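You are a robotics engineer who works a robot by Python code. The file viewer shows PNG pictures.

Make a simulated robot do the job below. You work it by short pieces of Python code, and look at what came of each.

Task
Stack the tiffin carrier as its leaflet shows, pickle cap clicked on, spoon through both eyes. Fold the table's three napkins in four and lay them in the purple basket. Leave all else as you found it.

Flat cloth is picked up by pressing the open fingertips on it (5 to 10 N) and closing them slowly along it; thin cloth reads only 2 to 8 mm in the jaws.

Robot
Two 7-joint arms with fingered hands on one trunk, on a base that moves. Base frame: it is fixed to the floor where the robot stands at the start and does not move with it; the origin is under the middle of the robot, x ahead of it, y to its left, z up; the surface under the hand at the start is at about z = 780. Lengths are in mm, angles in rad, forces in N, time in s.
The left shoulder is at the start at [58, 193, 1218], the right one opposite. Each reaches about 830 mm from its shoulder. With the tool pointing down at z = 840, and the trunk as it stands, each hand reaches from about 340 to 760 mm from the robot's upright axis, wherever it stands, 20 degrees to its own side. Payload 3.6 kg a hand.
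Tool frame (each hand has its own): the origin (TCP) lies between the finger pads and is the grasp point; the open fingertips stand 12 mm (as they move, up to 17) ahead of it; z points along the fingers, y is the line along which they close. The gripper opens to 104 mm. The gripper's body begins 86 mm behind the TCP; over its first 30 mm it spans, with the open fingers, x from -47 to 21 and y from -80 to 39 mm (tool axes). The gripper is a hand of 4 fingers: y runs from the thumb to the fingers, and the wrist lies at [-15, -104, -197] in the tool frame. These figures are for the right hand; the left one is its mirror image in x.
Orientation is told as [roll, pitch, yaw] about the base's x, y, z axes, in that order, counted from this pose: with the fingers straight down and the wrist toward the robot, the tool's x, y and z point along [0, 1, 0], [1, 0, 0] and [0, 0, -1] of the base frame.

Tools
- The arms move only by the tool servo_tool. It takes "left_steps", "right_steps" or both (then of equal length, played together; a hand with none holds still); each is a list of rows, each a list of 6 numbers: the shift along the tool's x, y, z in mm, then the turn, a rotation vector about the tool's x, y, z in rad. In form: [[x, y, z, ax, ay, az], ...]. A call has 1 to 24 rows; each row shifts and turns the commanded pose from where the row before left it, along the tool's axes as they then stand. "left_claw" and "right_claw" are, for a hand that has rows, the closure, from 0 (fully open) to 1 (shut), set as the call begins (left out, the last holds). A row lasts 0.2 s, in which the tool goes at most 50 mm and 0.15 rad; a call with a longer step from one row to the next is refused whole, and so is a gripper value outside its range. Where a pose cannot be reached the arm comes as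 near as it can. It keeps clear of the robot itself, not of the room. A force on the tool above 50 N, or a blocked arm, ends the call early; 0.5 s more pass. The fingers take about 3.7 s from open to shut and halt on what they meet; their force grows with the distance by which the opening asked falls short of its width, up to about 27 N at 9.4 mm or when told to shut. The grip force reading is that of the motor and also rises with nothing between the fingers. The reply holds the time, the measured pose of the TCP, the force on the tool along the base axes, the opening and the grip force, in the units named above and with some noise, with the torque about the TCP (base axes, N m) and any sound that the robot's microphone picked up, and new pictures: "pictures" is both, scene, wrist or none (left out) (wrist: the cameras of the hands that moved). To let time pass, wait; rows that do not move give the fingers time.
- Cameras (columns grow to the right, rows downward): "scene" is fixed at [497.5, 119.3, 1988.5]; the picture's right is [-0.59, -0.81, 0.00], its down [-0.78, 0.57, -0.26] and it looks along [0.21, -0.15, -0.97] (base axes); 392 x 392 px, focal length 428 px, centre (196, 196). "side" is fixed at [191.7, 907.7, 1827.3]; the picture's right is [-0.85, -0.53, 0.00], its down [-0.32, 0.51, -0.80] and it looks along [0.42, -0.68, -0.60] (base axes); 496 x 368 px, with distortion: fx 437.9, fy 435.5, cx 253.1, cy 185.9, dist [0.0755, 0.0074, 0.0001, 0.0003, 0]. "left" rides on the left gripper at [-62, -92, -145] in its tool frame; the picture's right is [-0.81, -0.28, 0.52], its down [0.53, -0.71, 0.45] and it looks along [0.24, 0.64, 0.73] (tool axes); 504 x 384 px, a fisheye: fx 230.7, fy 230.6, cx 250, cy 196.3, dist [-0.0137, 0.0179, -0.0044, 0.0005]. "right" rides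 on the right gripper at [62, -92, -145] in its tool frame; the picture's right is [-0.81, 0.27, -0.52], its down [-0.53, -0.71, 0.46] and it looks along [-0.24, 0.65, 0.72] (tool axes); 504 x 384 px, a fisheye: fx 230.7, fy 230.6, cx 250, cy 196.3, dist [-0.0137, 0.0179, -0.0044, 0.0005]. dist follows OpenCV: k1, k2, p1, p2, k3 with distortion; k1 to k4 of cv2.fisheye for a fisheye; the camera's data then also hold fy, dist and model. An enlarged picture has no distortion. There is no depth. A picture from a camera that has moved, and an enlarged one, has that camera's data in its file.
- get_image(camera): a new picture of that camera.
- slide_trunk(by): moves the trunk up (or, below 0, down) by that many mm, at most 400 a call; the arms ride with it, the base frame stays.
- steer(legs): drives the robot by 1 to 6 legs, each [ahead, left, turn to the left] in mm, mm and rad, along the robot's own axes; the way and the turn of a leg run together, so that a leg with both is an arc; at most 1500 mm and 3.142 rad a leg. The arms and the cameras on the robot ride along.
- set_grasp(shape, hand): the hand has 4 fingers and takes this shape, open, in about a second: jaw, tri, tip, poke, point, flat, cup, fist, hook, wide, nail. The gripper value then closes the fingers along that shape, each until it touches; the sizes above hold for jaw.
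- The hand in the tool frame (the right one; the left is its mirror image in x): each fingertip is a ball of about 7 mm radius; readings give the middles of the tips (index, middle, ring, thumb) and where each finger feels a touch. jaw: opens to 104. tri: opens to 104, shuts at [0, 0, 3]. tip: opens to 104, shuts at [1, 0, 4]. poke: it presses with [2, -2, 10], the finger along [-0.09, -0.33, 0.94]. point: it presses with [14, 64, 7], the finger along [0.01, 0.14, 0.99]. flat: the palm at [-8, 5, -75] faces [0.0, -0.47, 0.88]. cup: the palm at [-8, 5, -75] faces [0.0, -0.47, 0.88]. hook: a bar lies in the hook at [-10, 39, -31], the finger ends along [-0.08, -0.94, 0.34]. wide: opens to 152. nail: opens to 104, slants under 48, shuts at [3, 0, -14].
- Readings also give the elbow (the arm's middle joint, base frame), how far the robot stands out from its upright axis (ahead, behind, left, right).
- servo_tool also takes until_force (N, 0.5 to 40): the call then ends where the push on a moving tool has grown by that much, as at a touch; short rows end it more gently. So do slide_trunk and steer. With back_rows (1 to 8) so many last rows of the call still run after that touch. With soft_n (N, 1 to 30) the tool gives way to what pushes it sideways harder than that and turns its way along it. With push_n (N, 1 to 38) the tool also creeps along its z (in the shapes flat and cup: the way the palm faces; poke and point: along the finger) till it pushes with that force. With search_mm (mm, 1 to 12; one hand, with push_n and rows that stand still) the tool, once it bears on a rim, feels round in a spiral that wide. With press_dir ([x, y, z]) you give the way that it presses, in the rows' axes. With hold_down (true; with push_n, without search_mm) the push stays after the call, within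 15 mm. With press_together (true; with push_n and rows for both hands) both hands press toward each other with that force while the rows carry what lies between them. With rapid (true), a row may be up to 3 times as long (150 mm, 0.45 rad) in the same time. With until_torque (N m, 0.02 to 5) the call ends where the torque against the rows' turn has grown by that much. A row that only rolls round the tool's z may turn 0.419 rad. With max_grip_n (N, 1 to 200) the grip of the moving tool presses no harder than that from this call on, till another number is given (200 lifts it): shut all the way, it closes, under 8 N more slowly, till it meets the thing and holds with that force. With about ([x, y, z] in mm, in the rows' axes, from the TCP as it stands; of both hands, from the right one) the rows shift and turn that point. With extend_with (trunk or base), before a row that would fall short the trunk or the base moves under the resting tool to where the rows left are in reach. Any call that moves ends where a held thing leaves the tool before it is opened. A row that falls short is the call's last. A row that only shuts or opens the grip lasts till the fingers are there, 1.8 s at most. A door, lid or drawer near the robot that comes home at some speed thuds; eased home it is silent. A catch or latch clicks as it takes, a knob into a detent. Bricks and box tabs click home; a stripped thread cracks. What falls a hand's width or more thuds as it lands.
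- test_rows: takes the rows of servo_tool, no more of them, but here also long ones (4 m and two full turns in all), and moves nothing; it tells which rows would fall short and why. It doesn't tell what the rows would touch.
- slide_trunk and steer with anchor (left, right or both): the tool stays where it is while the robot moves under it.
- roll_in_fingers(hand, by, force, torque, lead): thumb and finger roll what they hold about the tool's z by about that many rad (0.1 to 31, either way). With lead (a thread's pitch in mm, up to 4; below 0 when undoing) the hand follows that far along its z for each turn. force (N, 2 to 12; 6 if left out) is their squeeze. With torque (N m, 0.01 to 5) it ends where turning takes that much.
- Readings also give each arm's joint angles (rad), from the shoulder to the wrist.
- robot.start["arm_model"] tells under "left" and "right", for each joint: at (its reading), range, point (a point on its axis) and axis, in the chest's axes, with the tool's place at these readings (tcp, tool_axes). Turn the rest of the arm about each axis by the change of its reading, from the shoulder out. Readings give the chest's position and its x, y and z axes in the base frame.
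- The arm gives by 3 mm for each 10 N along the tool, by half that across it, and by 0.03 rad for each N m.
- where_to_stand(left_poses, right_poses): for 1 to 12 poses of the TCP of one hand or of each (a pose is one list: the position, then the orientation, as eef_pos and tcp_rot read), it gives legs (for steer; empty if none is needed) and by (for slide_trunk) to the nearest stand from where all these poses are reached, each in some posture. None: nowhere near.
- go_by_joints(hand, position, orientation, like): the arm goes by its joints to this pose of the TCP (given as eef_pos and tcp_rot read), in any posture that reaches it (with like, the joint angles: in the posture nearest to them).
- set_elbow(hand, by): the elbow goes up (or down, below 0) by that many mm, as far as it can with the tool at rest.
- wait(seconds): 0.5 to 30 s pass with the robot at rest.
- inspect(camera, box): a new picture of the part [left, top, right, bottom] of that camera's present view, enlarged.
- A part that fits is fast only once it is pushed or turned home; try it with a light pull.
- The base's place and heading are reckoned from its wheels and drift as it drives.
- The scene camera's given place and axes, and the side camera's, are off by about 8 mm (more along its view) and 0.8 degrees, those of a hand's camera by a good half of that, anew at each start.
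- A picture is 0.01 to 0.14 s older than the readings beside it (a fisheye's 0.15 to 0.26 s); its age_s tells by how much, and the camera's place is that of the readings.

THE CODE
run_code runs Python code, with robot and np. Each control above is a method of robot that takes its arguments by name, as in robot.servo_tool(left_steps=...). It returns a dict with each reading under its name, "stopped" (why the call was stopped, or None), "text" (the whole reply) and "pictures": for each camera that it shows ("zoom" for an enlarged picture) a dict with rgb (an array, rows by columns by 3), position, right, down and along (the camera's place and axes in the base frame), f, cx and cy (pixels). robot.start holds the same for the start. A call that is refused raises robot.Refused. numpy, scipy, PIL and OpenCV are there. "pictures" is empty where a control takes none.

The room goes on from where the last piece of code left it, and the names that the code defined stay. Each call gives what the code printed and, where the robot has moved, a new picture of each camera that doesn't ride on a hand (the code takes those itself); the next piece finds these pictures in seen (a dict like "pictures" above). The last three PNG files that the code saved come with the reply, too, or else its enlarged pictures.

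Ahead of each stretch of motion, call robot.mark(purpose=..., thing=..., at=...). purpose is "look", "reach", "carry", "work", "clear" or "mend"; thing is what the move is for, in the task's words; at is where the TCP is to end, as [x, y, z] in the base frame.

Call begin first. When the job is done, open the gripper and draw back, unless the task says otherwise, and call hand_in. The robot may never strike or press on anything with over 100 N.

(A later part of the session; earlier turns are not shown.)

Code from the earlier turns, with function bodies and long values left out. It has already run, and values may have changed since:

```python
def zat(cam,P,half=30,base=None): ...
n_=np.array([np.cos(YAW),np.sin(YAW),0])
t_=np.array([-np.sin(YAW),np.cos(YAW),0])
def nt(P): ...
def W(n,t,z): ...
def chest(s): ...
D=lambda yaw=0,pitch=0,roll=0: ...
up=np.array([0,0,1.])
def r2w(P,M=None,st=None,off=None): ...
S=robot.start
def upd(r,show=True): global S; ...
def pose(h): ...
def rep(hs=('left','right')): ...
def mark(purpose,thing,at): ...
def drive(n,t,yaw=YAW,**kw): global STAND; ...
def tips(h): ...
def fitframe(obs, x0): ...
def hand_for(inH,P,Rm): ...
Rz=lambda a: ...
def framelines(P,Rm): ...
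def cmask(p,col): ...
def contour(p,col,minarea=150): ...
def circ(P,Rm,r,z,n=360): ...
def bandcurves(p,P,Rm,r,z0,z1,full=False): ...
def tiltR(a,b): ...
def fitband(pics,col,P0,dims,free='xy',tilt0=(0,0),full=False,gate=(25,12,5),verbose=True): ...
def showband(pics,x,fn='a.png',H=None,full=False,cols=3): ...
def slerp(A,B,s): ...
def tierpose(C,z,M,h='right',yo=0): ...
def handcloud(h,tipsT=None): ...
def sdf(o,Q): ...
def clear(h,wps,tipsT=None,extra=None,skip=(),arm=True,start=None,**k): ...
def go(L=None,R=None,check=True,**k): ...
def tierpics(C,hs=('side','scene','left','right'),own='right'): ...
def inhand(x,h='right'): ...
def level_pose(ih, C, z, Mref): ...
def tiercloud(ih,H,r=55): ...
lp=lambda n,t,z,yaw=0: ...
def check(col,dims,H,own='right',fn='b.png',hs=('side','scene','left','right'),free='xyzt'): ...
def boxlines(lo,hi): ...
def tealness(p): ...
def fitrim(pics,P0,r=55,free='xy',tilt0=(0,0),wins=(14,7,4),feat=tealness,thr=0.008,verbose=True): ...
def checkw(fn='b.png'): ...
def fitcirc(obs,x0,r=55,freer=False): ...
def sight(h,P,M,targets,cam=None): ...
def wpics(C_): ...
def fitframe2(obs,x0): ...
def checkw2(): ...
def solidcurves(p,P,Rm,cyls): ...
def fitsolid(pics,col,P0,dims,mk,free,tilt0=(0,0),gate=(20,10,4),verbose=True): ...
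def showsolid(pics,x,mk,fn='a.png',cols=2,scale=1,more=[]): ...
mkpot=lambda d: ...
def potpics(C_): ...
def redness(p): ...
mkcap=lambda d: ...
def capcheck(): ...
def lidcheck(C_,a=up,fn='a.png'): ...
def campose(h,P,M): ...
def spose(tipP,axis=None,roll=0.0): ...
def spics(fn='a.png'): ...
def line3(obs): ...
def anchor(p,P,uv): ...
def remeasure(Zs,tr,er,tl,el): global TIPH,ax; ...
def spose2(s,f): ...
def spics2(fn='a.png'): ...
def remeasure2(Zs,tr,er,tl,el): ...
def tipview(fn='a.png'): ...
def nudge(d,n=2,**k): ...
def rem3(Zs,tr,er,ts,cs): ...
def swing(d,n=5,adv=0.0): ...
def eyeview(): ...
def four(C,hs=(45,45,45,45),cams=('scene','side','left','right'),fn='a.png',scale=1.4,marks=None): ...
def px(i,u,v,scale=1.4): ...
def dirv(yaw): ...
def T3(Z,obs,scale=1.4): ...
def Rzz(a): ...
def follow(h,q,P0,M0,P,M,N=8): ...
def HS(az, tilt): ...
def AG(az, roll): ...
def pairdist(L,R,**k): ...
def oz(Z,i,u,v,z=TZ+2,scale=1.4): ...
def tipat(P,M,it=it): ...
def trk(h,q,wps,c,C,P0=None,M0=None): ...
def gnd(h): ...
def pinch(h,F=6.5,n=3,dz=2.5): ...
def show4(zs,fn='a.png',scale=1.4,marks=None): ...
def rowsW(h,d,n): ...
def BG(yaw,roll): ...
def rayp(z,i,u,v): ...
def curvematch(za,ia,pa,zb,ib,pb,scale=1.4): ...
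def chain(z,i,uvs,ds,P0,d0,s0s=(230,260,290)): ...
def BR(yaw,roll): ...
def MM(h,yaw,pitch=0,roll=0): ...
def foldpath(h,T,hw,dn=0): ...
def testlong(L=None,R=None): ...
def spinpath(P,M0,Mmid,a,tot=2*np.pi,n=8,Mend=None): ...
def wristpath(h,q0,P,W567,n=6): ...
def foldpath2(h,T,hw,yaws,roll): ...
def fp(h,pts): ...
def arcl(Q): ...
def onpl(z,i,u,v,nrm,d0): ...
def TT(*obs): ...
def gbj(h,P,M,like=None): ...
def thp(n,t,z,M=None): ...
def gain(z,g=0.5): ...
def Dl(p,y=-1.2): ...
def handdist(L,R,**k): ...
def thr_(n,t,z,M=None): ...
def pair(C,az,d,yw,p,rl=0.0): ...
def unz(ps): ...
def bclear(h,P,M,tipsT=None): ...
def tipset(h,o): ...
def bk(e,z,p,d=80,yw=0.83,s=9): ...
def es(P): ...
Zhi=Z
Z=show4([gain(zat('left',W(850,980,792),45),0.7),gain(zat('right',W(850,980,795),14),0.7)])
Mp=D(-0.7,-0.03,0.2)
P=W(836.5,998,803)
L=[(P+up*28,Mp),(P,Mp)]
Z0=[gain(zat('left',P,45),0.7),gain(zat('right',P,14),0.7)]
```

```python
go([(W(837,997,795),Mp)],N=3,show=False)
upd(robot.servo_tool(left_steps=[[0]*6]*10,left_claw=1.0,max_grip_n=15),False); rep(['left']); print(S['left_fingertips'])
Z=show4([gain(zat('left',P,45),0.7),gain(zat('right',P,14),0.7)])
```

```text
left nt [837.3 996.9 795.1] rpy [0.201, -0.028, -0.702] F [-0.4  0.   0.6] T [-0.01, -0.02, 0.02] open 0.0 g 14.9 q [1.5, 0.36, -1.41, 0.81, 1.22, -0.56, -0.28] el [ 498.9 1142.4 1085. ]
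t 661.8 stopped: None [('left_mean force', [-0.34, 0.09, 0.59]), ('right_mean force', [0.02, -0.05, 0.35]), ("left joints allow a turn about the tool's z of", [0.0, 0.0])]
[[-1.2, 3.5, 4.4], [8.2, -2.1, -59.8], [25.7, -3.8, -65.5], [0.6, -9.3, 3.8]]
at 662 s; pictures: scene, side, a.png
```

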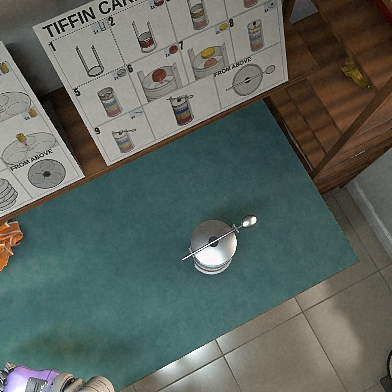

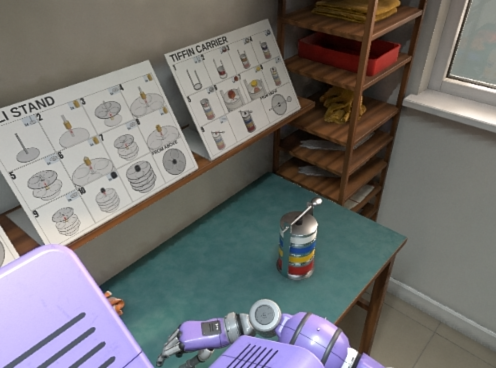

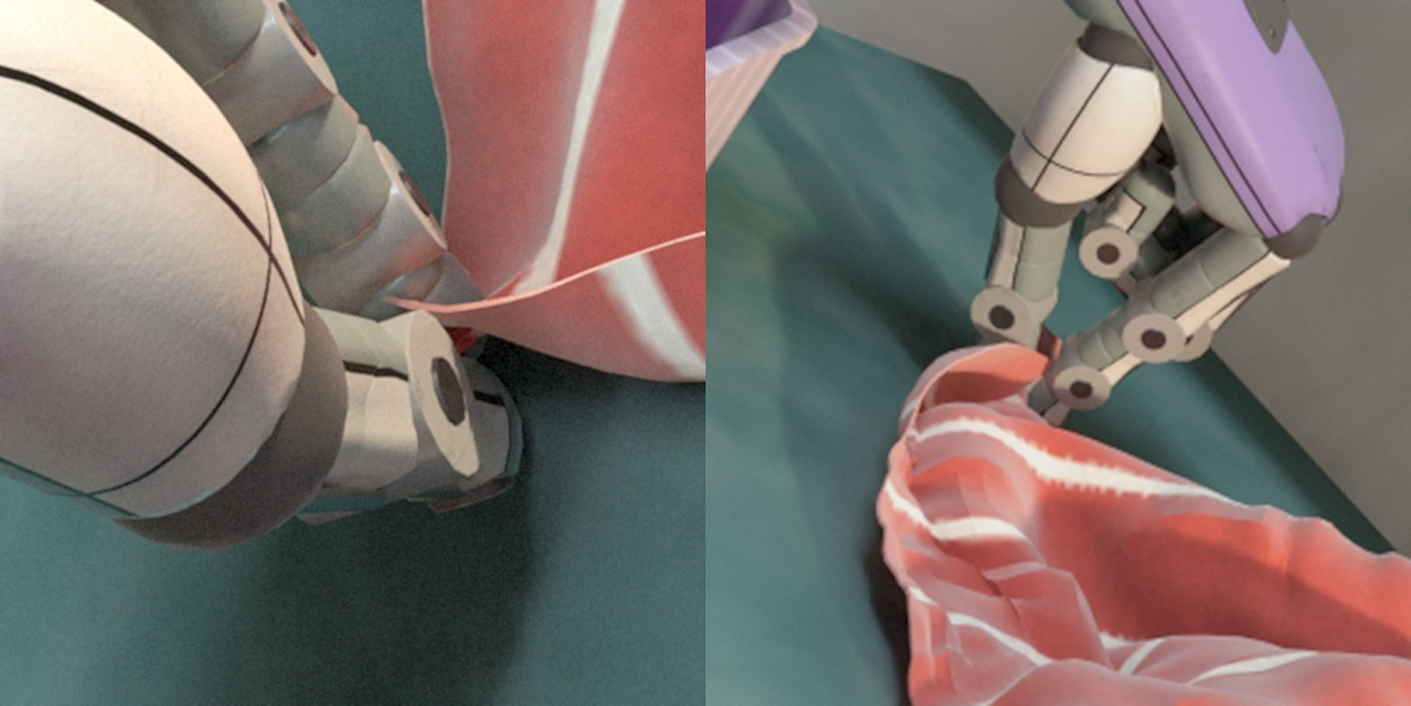

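```python
mark('work','red napkin',W(590,850,1215))
P,M=pose('left')
go([(P+up*20-n_*3,Mp),(W(810,965,870),D(-0.65,-0.05,0.15)),(W(760,925,945),D(-0.55,-0.1,0.1))],v=18,show=False); rep(['left']); print(S['left_fingertips'])
if not S['stopped'] and S['left_grasp_force']>13:
    L=[(W(660,870,1070),D(-0.4,-0.1,0)),(W(590,850,1215),D(-0.35,-0.05,0))]
    go(L,v=26,hold=3); print(S['left_fingertips'])
    Z=show4([gain(zat('left',W(590,850,950),80),0.7),gain(zat('right',W(590,850,980),140),0.7),gain(zat('right',W(590,850,1130),60),0.7),gain(zat('right',W(590,850,900),70),0.7)])
else:
    Z=show4([gain(zat('left',pose('left')[0],70),0.7),gain(zat('right',pose('left')[0]-up*60,40),0.7)])
```

```text
left nt [759.6 925.9 945.6] rpy [0.101, -0.099, -0.554] F [-0.2  0.1  0.3] T [0.0, -0.01, 0.0] open 0.0 g 15.1 q [1.62, 0.59, -1.34, 1.63, 0.82, -0.99, 0.55] el [ 490.9 1208.9 1129. ]
t 664.6 stopped: None [("left joints allow a turn about the tool's z of", [1.571, -2.443])]
[[-1.2, 3.5, 4.4], [8.2, -2.1, -59.8], [25.7, -3.8, -65.5], [0.6, -9.3, 3.8]]
left nt [ 589.9  850.3 1215. ] rpy [-0.003, -0.051, -0.344] F [0.1 0.  0.1] T [0.01, 0.03, -0.01] open 0.0 g 15.1 q [2.16, 0.41, -1.1, 2.01, 1.28, -1.76, 1.18] el [ 518.5 1159.5 1284. ]
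t 668.4 stopped: None [('left_mean force', [0.1, 0.01, 0.22]), ('right_mean force', [0.1, -0.16, 0.46]), ("left joints allow a turn about the tool's z of", [2.793, -2.094])]
[[-1.2, 3.5, 4.4], [8.2, -2.1, -59.8], [25.7, -3.8, -65.5], [0.6, -9.3, 3.8]]
at 669 s; pictures: scene, side, a.png
```

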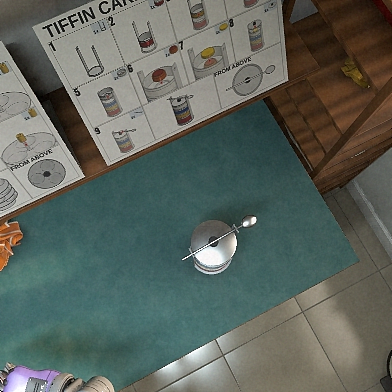

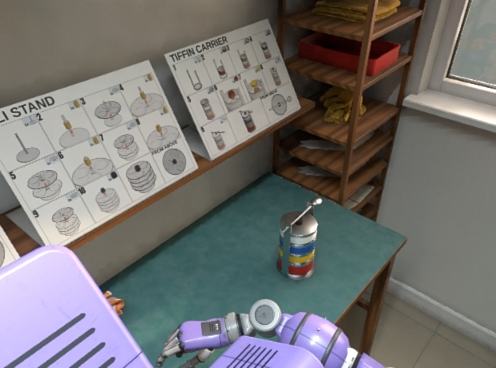

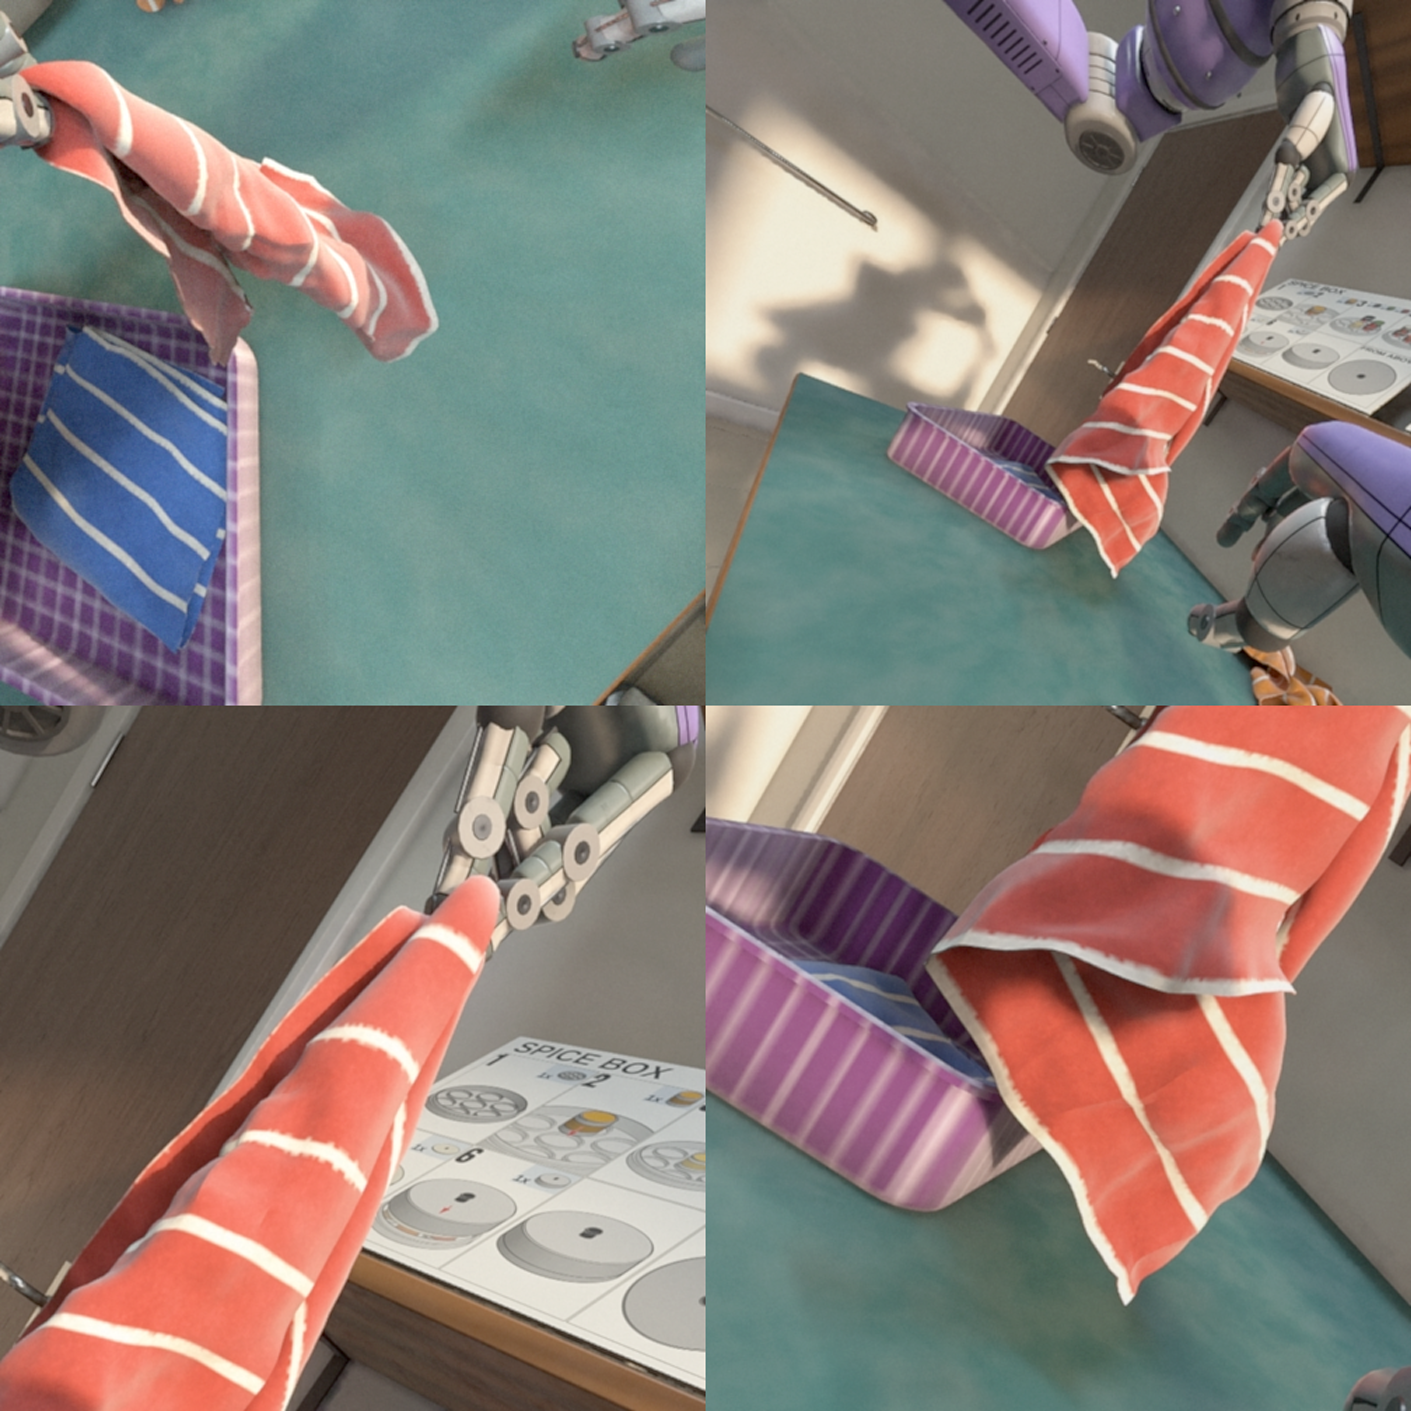

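```python
A1=oz(Z,0,265,160,950)
Z2=[gain(zat('left',W(560,790,960),40),0.7),gain(zat('right',W(580,800,960),50),0.7)]
Ac=T3(Z,{0:(265,160),3:(1295,992)})
Z2=show4([gain(zat('left',Ac-n_*30+up*20,40),0.7),gain(zat('right',Ac-n_*30+up*20,45),0.7),gain(zat('left',pose('left')[0]-up*25,60),0.7),gain(zat('right',pose('left')[0]-up*25,25),0.7)])
```

```text
[610.9 806.5 967.4] [0.8, 0.8]
at 671 s; pictures: a.png
```

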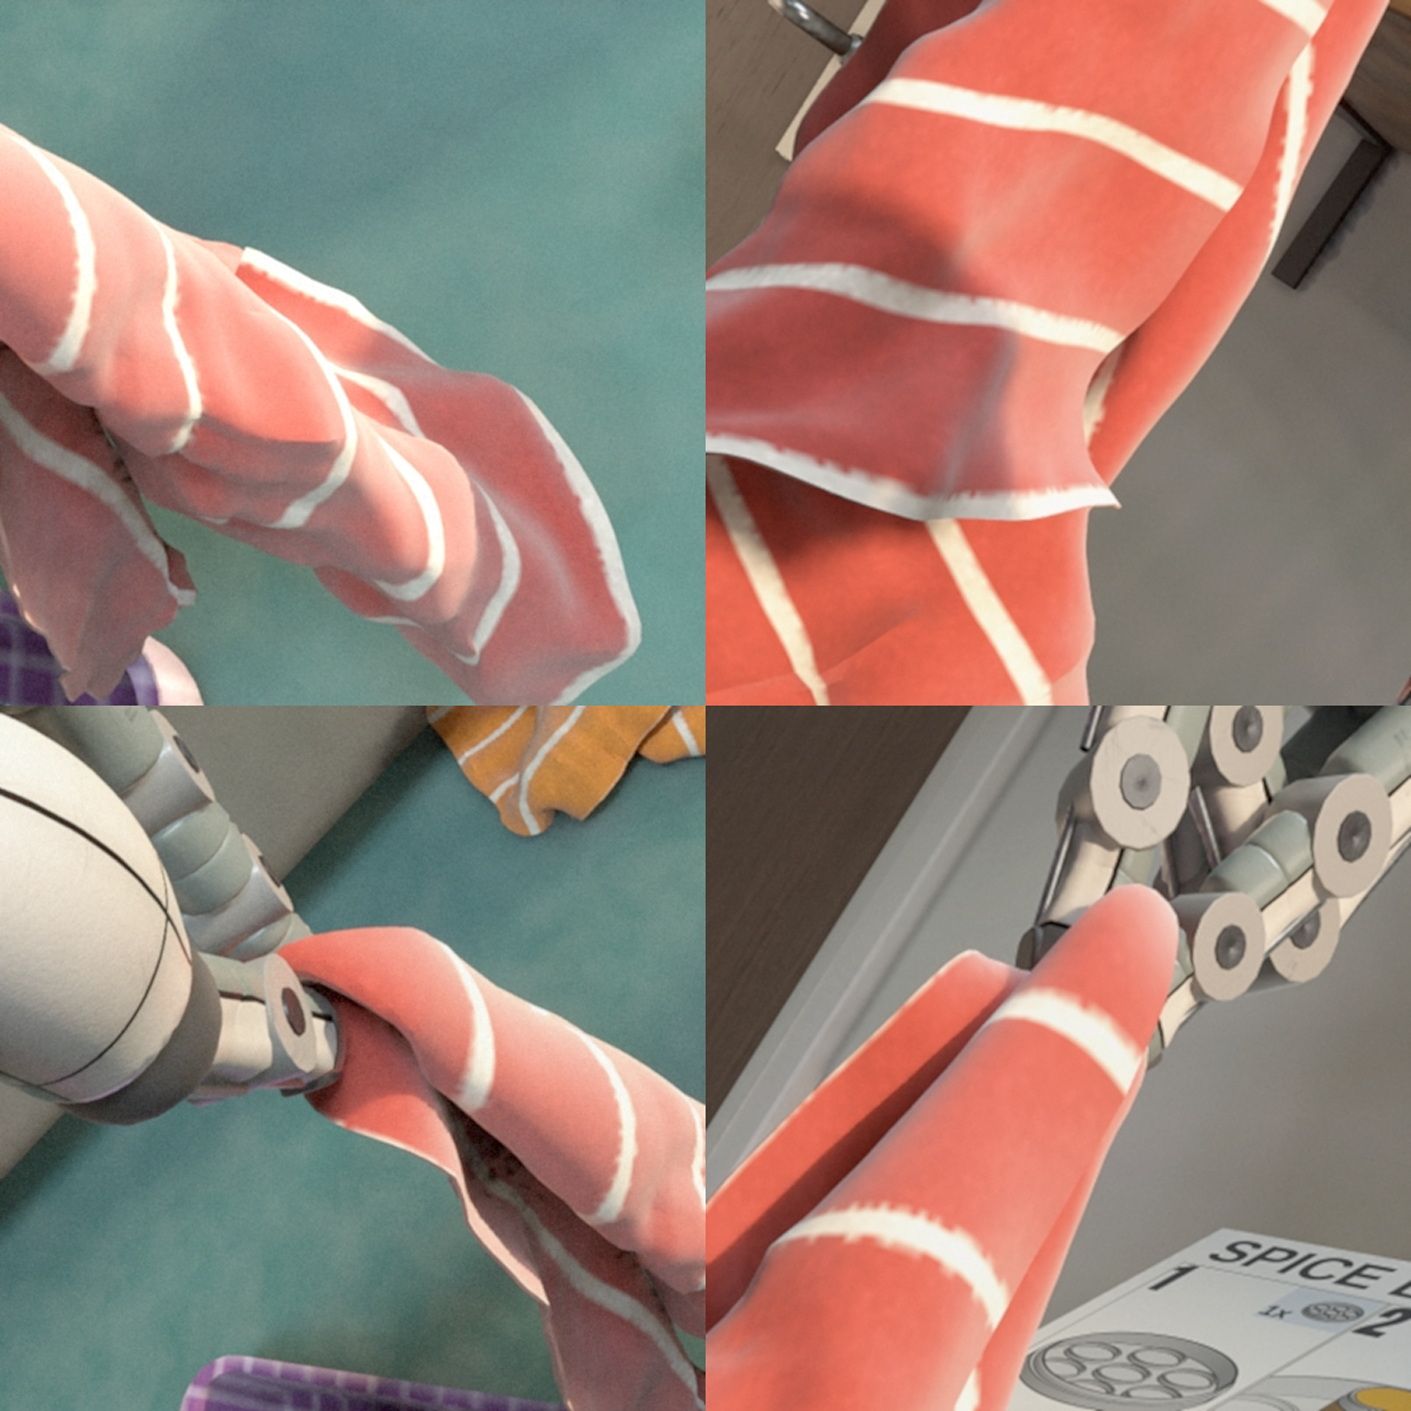

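```python
Ac=T3(Z2,{0:(247,248),1:(1119,506)})
_=curvematch(Z2[0],0,[(300,275),(355,300),(430,360),(515,385),(580,470)],Z2[1],1,[(1119,506),(1040,517),(925,518),(850,500),(770,470),(706,450)])
T3(Z2,{0:(415,432),1:(880,297)})
for u,v in [(1085,420),(1115,345),(1235,200),(1310,40)]: print(nt(onpl(Z2[1],1,u,v,t_,W(0,812,0)@t_)),nt(onpl(Z2[1],1,u,v,t_,W(0,825,0)@t_)))
print('bundle edge',[nt(onpl(Z2[1],1,u,v,t_,W(0,850,0)@t_)) for u,v in [(1110,480),(1240,300),(1090,640)]])
T3(Z,{0:(435,325),3:(930,955)})
```

```text
[606.8 802.3 967.9] [0.6, 0.6]
(300, 275) -> (1073, 512) [594. 799. 963.] 0.0
(355, 300) -> (1036, 517) [582. 794. 960.] 0.1
(430, 360) -> (949, 518) [563. 793. 953.] 0.1
(515, 385) -> (904, 513) [547. 785. 952.] 0.0
(580, 470) -> (795, 479) [528. 791. 948.] 0.1
[544.5 813.3 980.9] [5.4, 5.4]
[594.9 812.  979.2] [606.8 825.  977.6]
[590.4 812.  995.8] [602. 825. 995.]
[ 595.7  812.  1034. ] [ 607.5  825.  1035. ]
[ 588.6  812.  1067.6] [ 600.2  825.  1070.4]
bundle edge [array([647.4, 850. , 964.4]), array([ 649.9,  850. , 1019.1]), array([674., 850., 924.])]
[500.5 814.6 927.2] [8.3, 8.3]
at 671 s; pictures: none, as the robot has not moved
```

```python
c_,C_=r2w(*chest(S)); q0=np.array(S['right_joint angles'])
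ax=pose('left')[0]*[1,1,0]
for dy in (0,-0.5,-1.0):
    Pp=ax+Rz(dy)@(W(585,805,983)-ax); Mq=D(1.8+dy,0,0.6); u=dirv(1.8+dy+np.pi/2)
    R=[(Pp-u*70-dirv(1.8+dy)*50+up*10,D(1.5+dy*0.7,-0.2,0.4)),(Pp-u*55+up*10,Mq),(Pp,Mq),(W(590,700,1060),D(0.9+dy*.4,0,0.5)),(W(590,600,1130),D(0.3,0,0.2))]
    print(dy); testlong(R=R); trk('right',q0,[(str(i),P,M) for i,(P,M) in enumerate(R)],c_,C_)
```

```text
0
every row is in reach
right 0 0.0 [1.44, 0.46, -0.69, 1.1, 1.78, -1.73, -0.87] el [ 470.  559. 1090.] wr [ 745.  629. 1145.]
right 1 0.0 [1.64, 0.18, -0.92, 0.75, 1.75, -1.99, -0.94] el [ 510.  648. 1131.] wr [ 783.  744. 1147.]
right 2 0.0 [1.47, 0.36, -0.88, 1.21, 1.82, -1.93, -0.72] el [ 481.  591. 1087.] wr [ 729.  731. 1137.]
right 3 0.0 [1.25, 0.95, -0.53, 1.8, 1.83, -1.49, -0.05] el [ 372.  436. 1107.] wr [ 610.  551. 1226.]
right 4 0.0 [1.26, 1.33, -0.39, 2.09, 1.59, -1.39, 0.44] el [ 291.  381. 1183.] wr [ 506.  518. 1320.]
-0.5
every row is in reach
right 0 0.0 [1.15, 0.76, -0.56, 1.65, 1.78, -1.42, -0.49] el [ 389.  477. 1060.] wr [ 645.  584. 1145.]
right 1 0.0 [1.38, 0.52, -0.75, 1.37, 1.78, -1.66, -0.39] el [ 455.  544. 1076.] wr [ 708.  664. 1147.]
right 2 0.0 [1.25, 0.59, -0.74, 1.64, 1.77, -1.58, -0.26] el [ 426.  522. 1055.] wr [ 655.  679. 1137.]
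right 3 0.0 [1.16, 1.02, -0.47, 1.93, 1.75, -1.37, 0.14] el [ 348.  422. 1108.] wr [ 580.  550. 1226.]
right 4 0.0 [1.24, 1.32, -0.36, 2.09, 1.58, -1.41, 0.44] el [ 293.  382. 1179.] wr [ 506.  518. 1320.]
-1.0
every row is in reach
right 0 0.0 [0.83, 1.02, -0.42, 2.12, 1.61, -1.05, -0.04] el [ 306.  422. 1070.] wr [ 534.  584. 1145.]
right 1 0.0 [1.11, 0.77, -0.61, 1.87, 1.61, -1.3, 0.14] el [ 379.  475. 1053.] wr [ 605.  630. 1147.]
right 2 0.0 [1.04, 0.76, -0.65, 2.04, 1.5, -1.24, 0.29] el [ 370.  478. 1040.] wr [ 565.  669. 1137.]
right 3 0.0 [1.06, 1.08, -0.4, 2.05, 1.63, -1.27, 0.37] el [ 327.  412. 1110.] wr [ 550.  555. 1226.]
right 4 0.0 [1.21, 1.3, -0.32, 2.09, 1.57, -1.43, 0.44] el [ 296.  383. 1173.] wr [ 506.  518. 1320.]
at 671 s; pictures: scene, side
```

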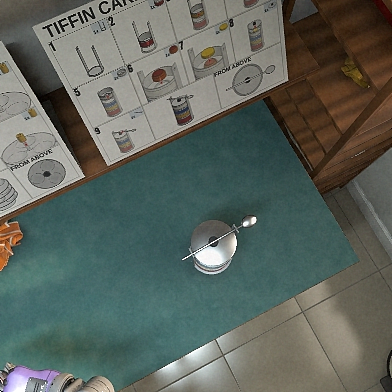

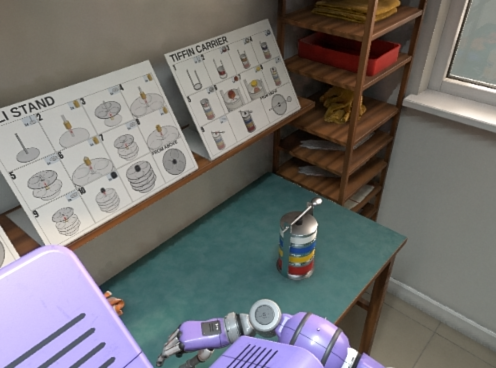

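```python
ax0=pose('left')[0]*[1,1,0]
mark('carry','red napkin',W(449,721,1215))
drive(16,745)
Pl,Ml=pose('left'); ax=Pl*[1,1,0]; dy=-0.8
Pp=ax+Rz(dy)@(W(585,805,983)-ax0); Mq=D(1.8+dy,0,0.6); u=dirv(1.8+dy+np.pi/2); print(nt(Pp))
R=[(Pp-u*75-dirv(1.8+dy)*50+up*0,D(0.95,-0.25,0.35)),(Pp-u*58-dirv(1.8+dy)*8+up*8,Mq)]
L=[(Pl,D(-0.35+dy,-0.05,0))]
clear('right',R); handdist(L,R)
mark('reach','red napkin',Pp)
go(L,R,rc=1-32/104,v=25,w=0.08,hold=3)
Z=show4([gain(zat('left',Pp,40),0.7),gain(zat('right',Pp,60),0.7),gain(zat('left',Pp+up*60,85),0.7),gain(zat('right',Pp+up*30,130),0.7)],marks=[Pp])
```

```text
left nt [ 451.6  726.9 1214.9] rpy [-0.004, -0.051, -0.337] F [-0.   0.1  0.4] T [0.01, 0.02, 0.0] open 0.0 g 15.2 q [2.16, 0.41, -1.1, 2.01, 1.28, -1.76, 1.18] el [ 376.1 1037.9 1283. ]
right nt [382.8 515.6 960. ] rpy [0.0, -0.698, 0.904] F [-0.1  0.2  0.3] T [-0.05, 0.03, -0.05] open 39.0 g 0.1 q [-0.2, 0.82, 0.44, 2.16, 2.06, -0.8, -1.21] el [ -20.4  322.6 1035. ]
t 673.3 stopped: None []
base [ 10.1 747.7   0. ] [131.0, 739.2, -0.162] [480.0, 260.0, 360.0, 510.0]
[415.7 698.8 983. ]
right 10 rows; clearances {} max q4 2.17 ikerr 0.0
hand gap [265, 244, 222, 201, 183, 168, 157, 150, 146, 139]
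left nt [ 451.4  726.9 1214.7] rpy [0.002, -0.051, -1.152] F [-0.1 -0.   0.4] T [0.02, -0.02, 0.02] open 0.0 g 15.4 q [1.98, 0.48, -0.92, 1.86, 1.59, -1.52, 0.23] el [ 373.8 1059.8 1235. ]
right nt [460.2 660.8 991.4] rpy [0.599, -0.002, 1.0] F [ 0.2 -0.2  0.6] T [-0.06, 0.02, 0.02] open 30.0 g 0.1 q [1.23, 0.73, -0.7, 1.69, 1.74, -1.4, -0.1] el [ 271.2  360.6 1066. ]
t 676.8 stopped: None [('left_mean force', [-0.06, 0.13, 0.47]), ('right_mean force', [0.25, -0.08, 0.55]), ("left joints allow a turn about the tool's z of", [1.92, -2.967]), ("right joints allow a turn about the tool's z of", [3.491, -1.396])]
at 677 s; pictures: scene, side, a.png
```

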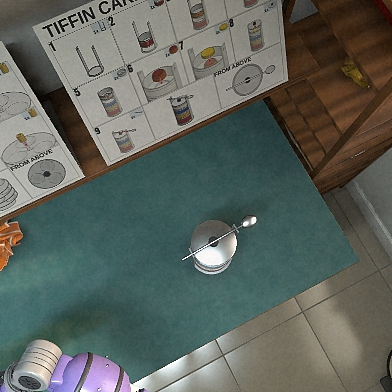

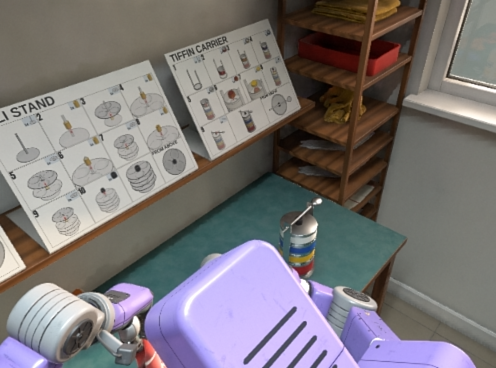

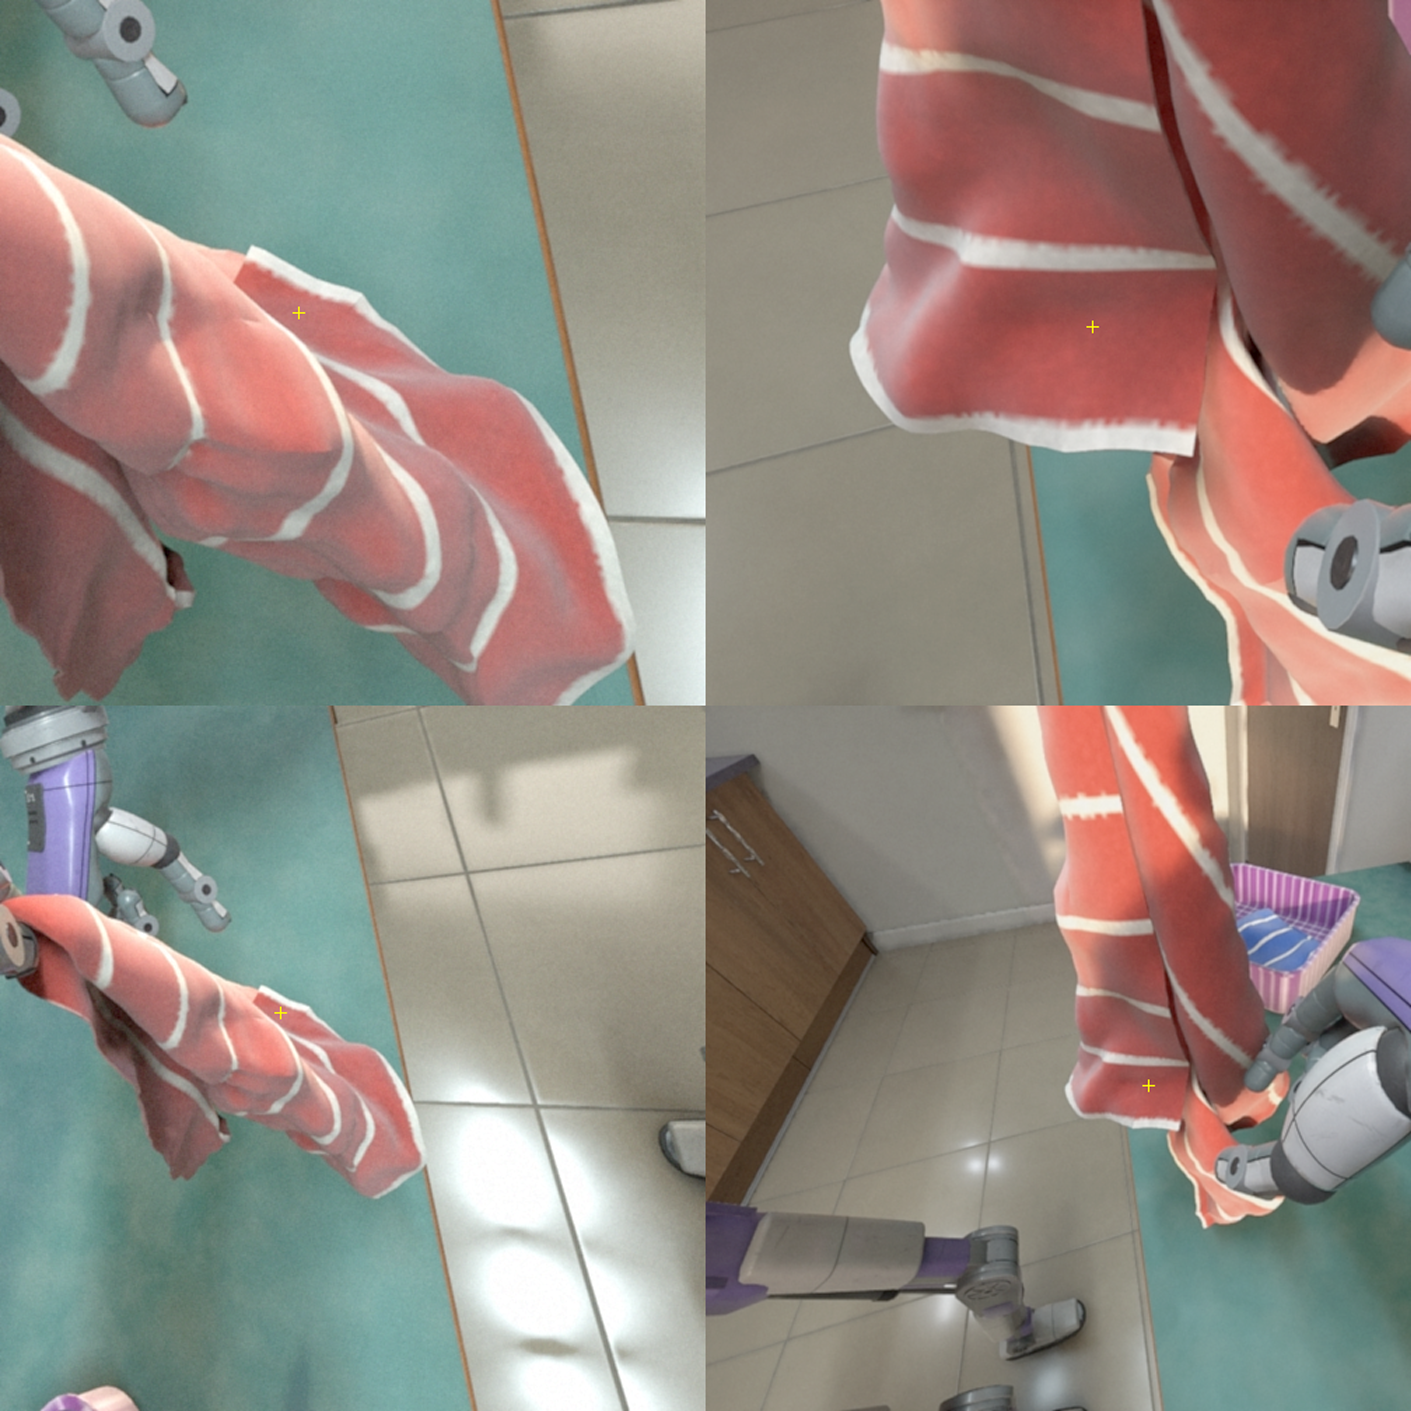

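```python
Ac=T3(Z,{0:(250,246),1:(1193,456)})
Es=curvematch(Z[0],0,[(300,272),(360,293),(440,365)],Z[1],1,[(1193,456),(1120,450),(1060,448),(1000,435),(905,430)])
yv=dirv(1.0)
print('y off',[round((E_-Pp)@yv,1) for E_ in [Ac]+Es],'u',[round((E_-Pp)@u,1) for E_ in [Ac]+Es])
for d in (0,8,16): 
    Q=onpl(Z[1],1,1215,262,yv,Pp@yv+d); print(d,nt(Q),round((Q-Pp)@u,1),np.linalg.norm(Q-Ac).round(1))
for d in (15,30,45): 
    Q=onpl(Z[1],1,1310,390,yv,Pp@yv+d); print('lobe',d,nt(Q),round((Q-Pp)@u,1))
```

```text
[427.9 677.5 967.2] [0.4, 0.4]
(300, 272) -> (1135, 451) [418. 684. 964.] 0.0
(360, 293) -> (1060, 448) [405. 689. 963.] 0.0
(440, 365) -> (993, 435) [391. 704. 950.] 0.1
y off [np.float64(-11.3), np.float64(-11.6), np.float64(-13.9), np.float64(-8.9)] u [np.float64(-21.8), np.float64(-9.7), np.float64(4.3), np.float64(24.0)]
0 [ 438.   684.5 1009.4] -26.5 44.0
8 [438.7 693.5 998.5] -22.2 36.8
16 [439.5 702.6 987.6] -18.0 34.3
lobe 15 [452.6 692.9 953.5] -34.2
lobe 30 [455.6 708.8 928.6] -28.2
lobe 45 [458.7 724.7 903.7] -22.2
at 677 s; pictures: none, as the robot has not moved
```

```python
Pq=Pp-u*4-yv*8-up*2-Mq[:,2]*4.5
go(R=[(Pq-u*22-up*3,Mq),(Pq,Mq)],v=12,hold=1)
Z=show4([gain(zat('left',Pq,30),0.7),gain(zat('right',Pq,50),0.7)])
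```

```text
right nt [416.7 688.2 984. ] rpy [0.599, -0.002, 1.0] F [0.3 0.  0.8] T [-0.09, 0.02, 0.03] open 30.0 g 0.0 q [1.14, 0.76, -0.71, 1.89, 1.69, -1.32, 0.03] el [ 254.   353.9 1055. ]
t 679.1 stopped: None [("right joints allow a turn about the tool's z of", [1.571, -2.618])]
at 679 s; pictures: scene, side, a.png
```

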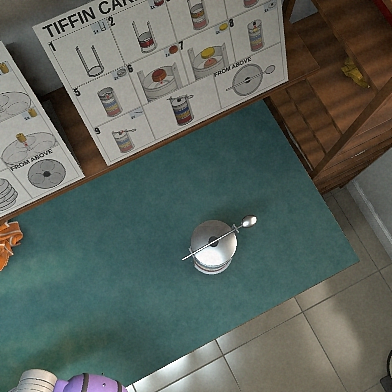

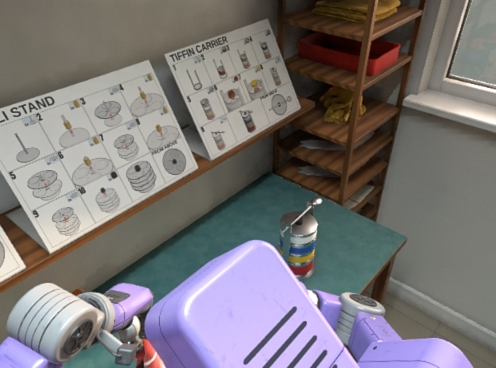

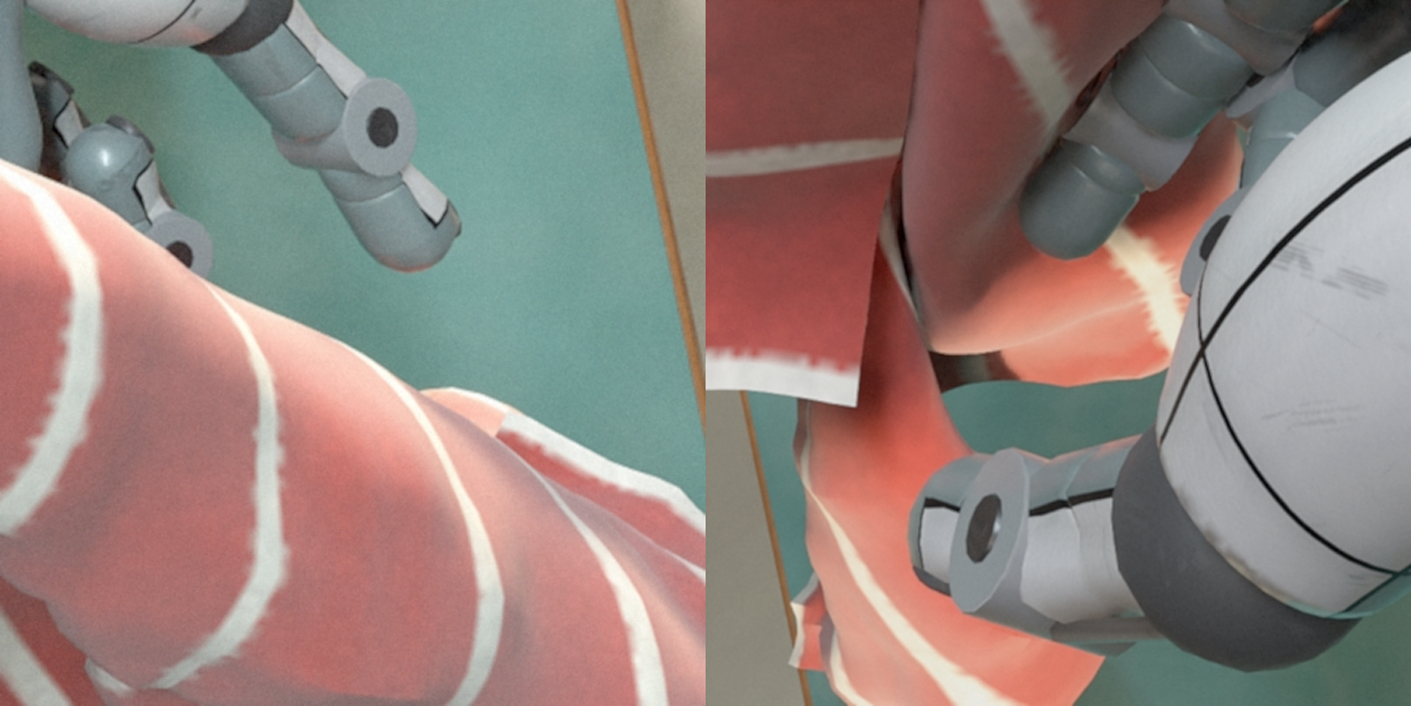

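```python
Ac2=T3(Z,{0:(512,408),1:(856,406)})
def uyz(P): return np.round([(P-Pq)@u,(P-Pq)@yv,P[2]-Pq[2]],1)
print('corner',uyz(Ac2),'was',uyz(Ac)); print('index',uyz(tips('right')[0]),'thumb',uyz(tips('right')[3]))
Es=curvematch(Z[0],0,[(560,432),(610,462),(680,488)],Z[1],1,[(856,406),(780,397),(706,390)]); print([uyz(x) for x in Es])
for d in (0,8,16,24): 
    Q=onpl(Z[1],1,900,145,yv,Pq@yv+d); print(d,uyz(Q),np.linalg.norm(Q-Ac2).round(1))
Z=show4([gain(zat('left',Pq,70),0.7),gain(zat('right',Pq+up*30,110),0.7)])
```

```text
[391.7 698.1 963.5] [0.1, 0.1]
corner [ 26.4  -5.6 -21.2] was [-15.2  -3.3 -17.5]
index [ 2.1 22.8 -4.6] thumb [  1.5 -24.5  -3.2]
(560, 432) -> (801, 399) [385. 702. 962.] 0.0
(610, 462) -> (752, 394) [378. 707. 960.] 0.0
(680, 488) -> (706, 390) [371. 711. 957.] 1.6
[array([ 34.2,  -5.9, -22.2]), array([ 42.1,  -5.6, -24.8]), array([ 50.8,  -6.5, -27.3])]
0 [17.5  0.  31.5] 53.7
8 [21.   8.  20.9] 44.5
16 [24.5 16.  10.2] 38.2
24 [27.9 24.  -0.4] 36.2
at 679 s; pictures: a.png
```

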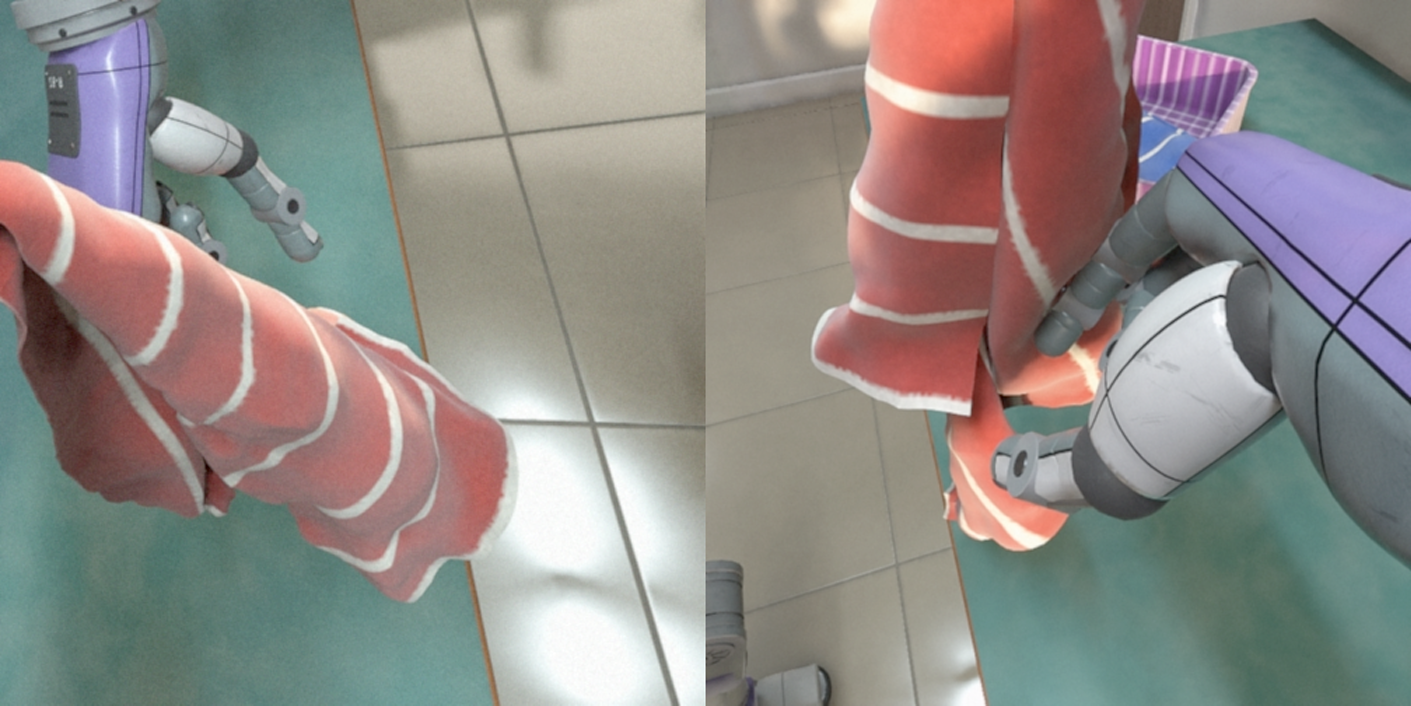

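```python
Mq=D(0.42,0,1.3)
def UY(a,b,c): return Pq+u*a+yv*b+up*c
it=np.array([0,19,4.5])
def idx(a,b,c,M=None): M=Mq if M is None else M; return (UY(a,b,c)-M@it,M)
R=[(UY(-35,-12,0),D(0.8,0,0.8)),idx(-58,2,-8)]
testlong(R=R+[idx(5,12,-7),(W(470,620,1060),D(0.35,0,0.9)),(W(470,520,1130),D(0.2,0,0.2))])
mark('mend','red napkin',idx(5,12,-7)[0])
go(R=R,rc=1-24/104,v=15,w=0.1,hold=5); print(S['right_fingertips'])
Z=show4([gain(zat('left',Pq,40),0.7),gain(zat('right',Pq,60),0.7)],marks=[UY(0,3,-7)])
```

```text
every row is in reach
right nt [451.5 646.9 978.1] rpy [1.299, 0.007, 0.42] F [0.2 0.3 0.6] T [-0.09, 0.03, 0.02] open 25.2 g 0.1 q [0.7, 0.83, -0.43, 1.73, 2.12, -0.96, 0.09] el [ 164.   333.3 1016. ]
t 682.5 stopped: None [('left_mean force', [-0.17, 0.06, 0.41]), ('right_mean force', [0.22, 0.29, 0.53]), ("right joints allow a turn about the tool's z of", [2.967, -1.571])]
[[0.0, 19.1, 4.4], [-7.9, -3.5, -46.2], [-25.3, -8.3, -56.1], [-0.9, -20.4, 3.7]]
at 683 s; pictures: scene, side, a.png
```

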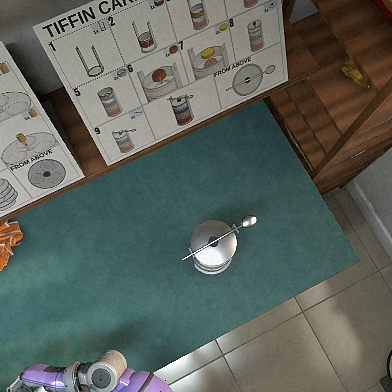

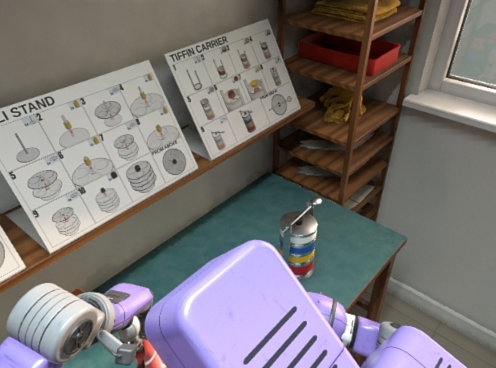

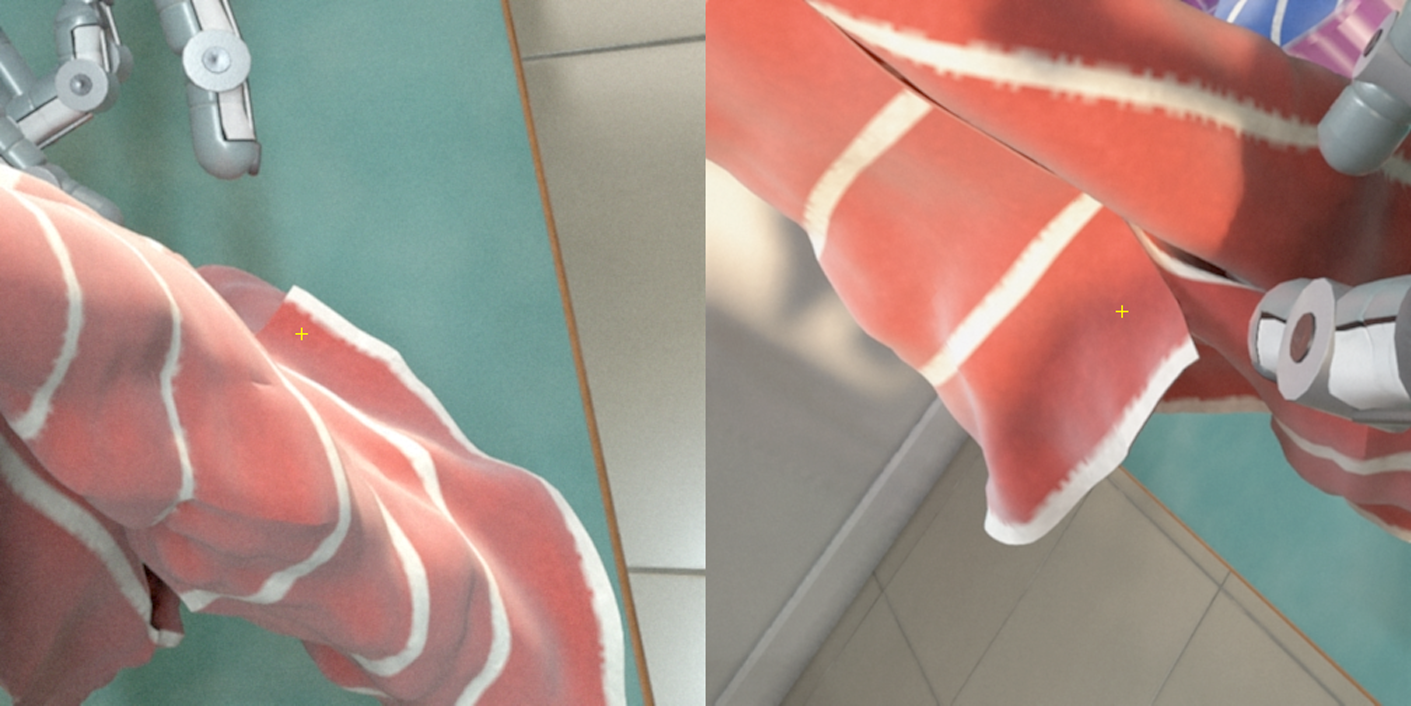

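```python
print(uyz(T3(Z,{0:(294,286),1:(1198,357)})))
print([uyz(x) for x in curvematch(Z[0],0,[(340,318),(392,348),(275,320),(255,345)],Z[1],1,[(1110,470),(1145,415),(1198,357),(1175,300),(1130,225),(1095,198)])])
print(uyz(tips('right')[0]))
Z=show4([gain(zat('left',Pq,40),0.7),gain(zat('right',Pq,60),0.7)],marks=[UY(0,3,-7)])
```

```text
[420.  676.4 967.3] [0.8, 0.8]
[ -9.2  -8.5 -17.4]
(340, 318) -> (1169, 389) [412. 684. 964.] 0.1
(392, 348) -> (1133, 434) [401. 691. 961.] 0.0
(275, 320) -> (1176, 302) [425. 686. 972.] 0.0
(255, 345) -> (1152, 261) [429. 693. 977.] 0.1
[array([  1.8,  -6.7, -20.9]), array([ 14.2,  -6.4, -24.1]), array([ -8.6,   2.4, -12.9]), array([-8. , 10.7, -7.6])]
[-58.5   1.9  -7.9]
at 683 s; pictures: a.png
```

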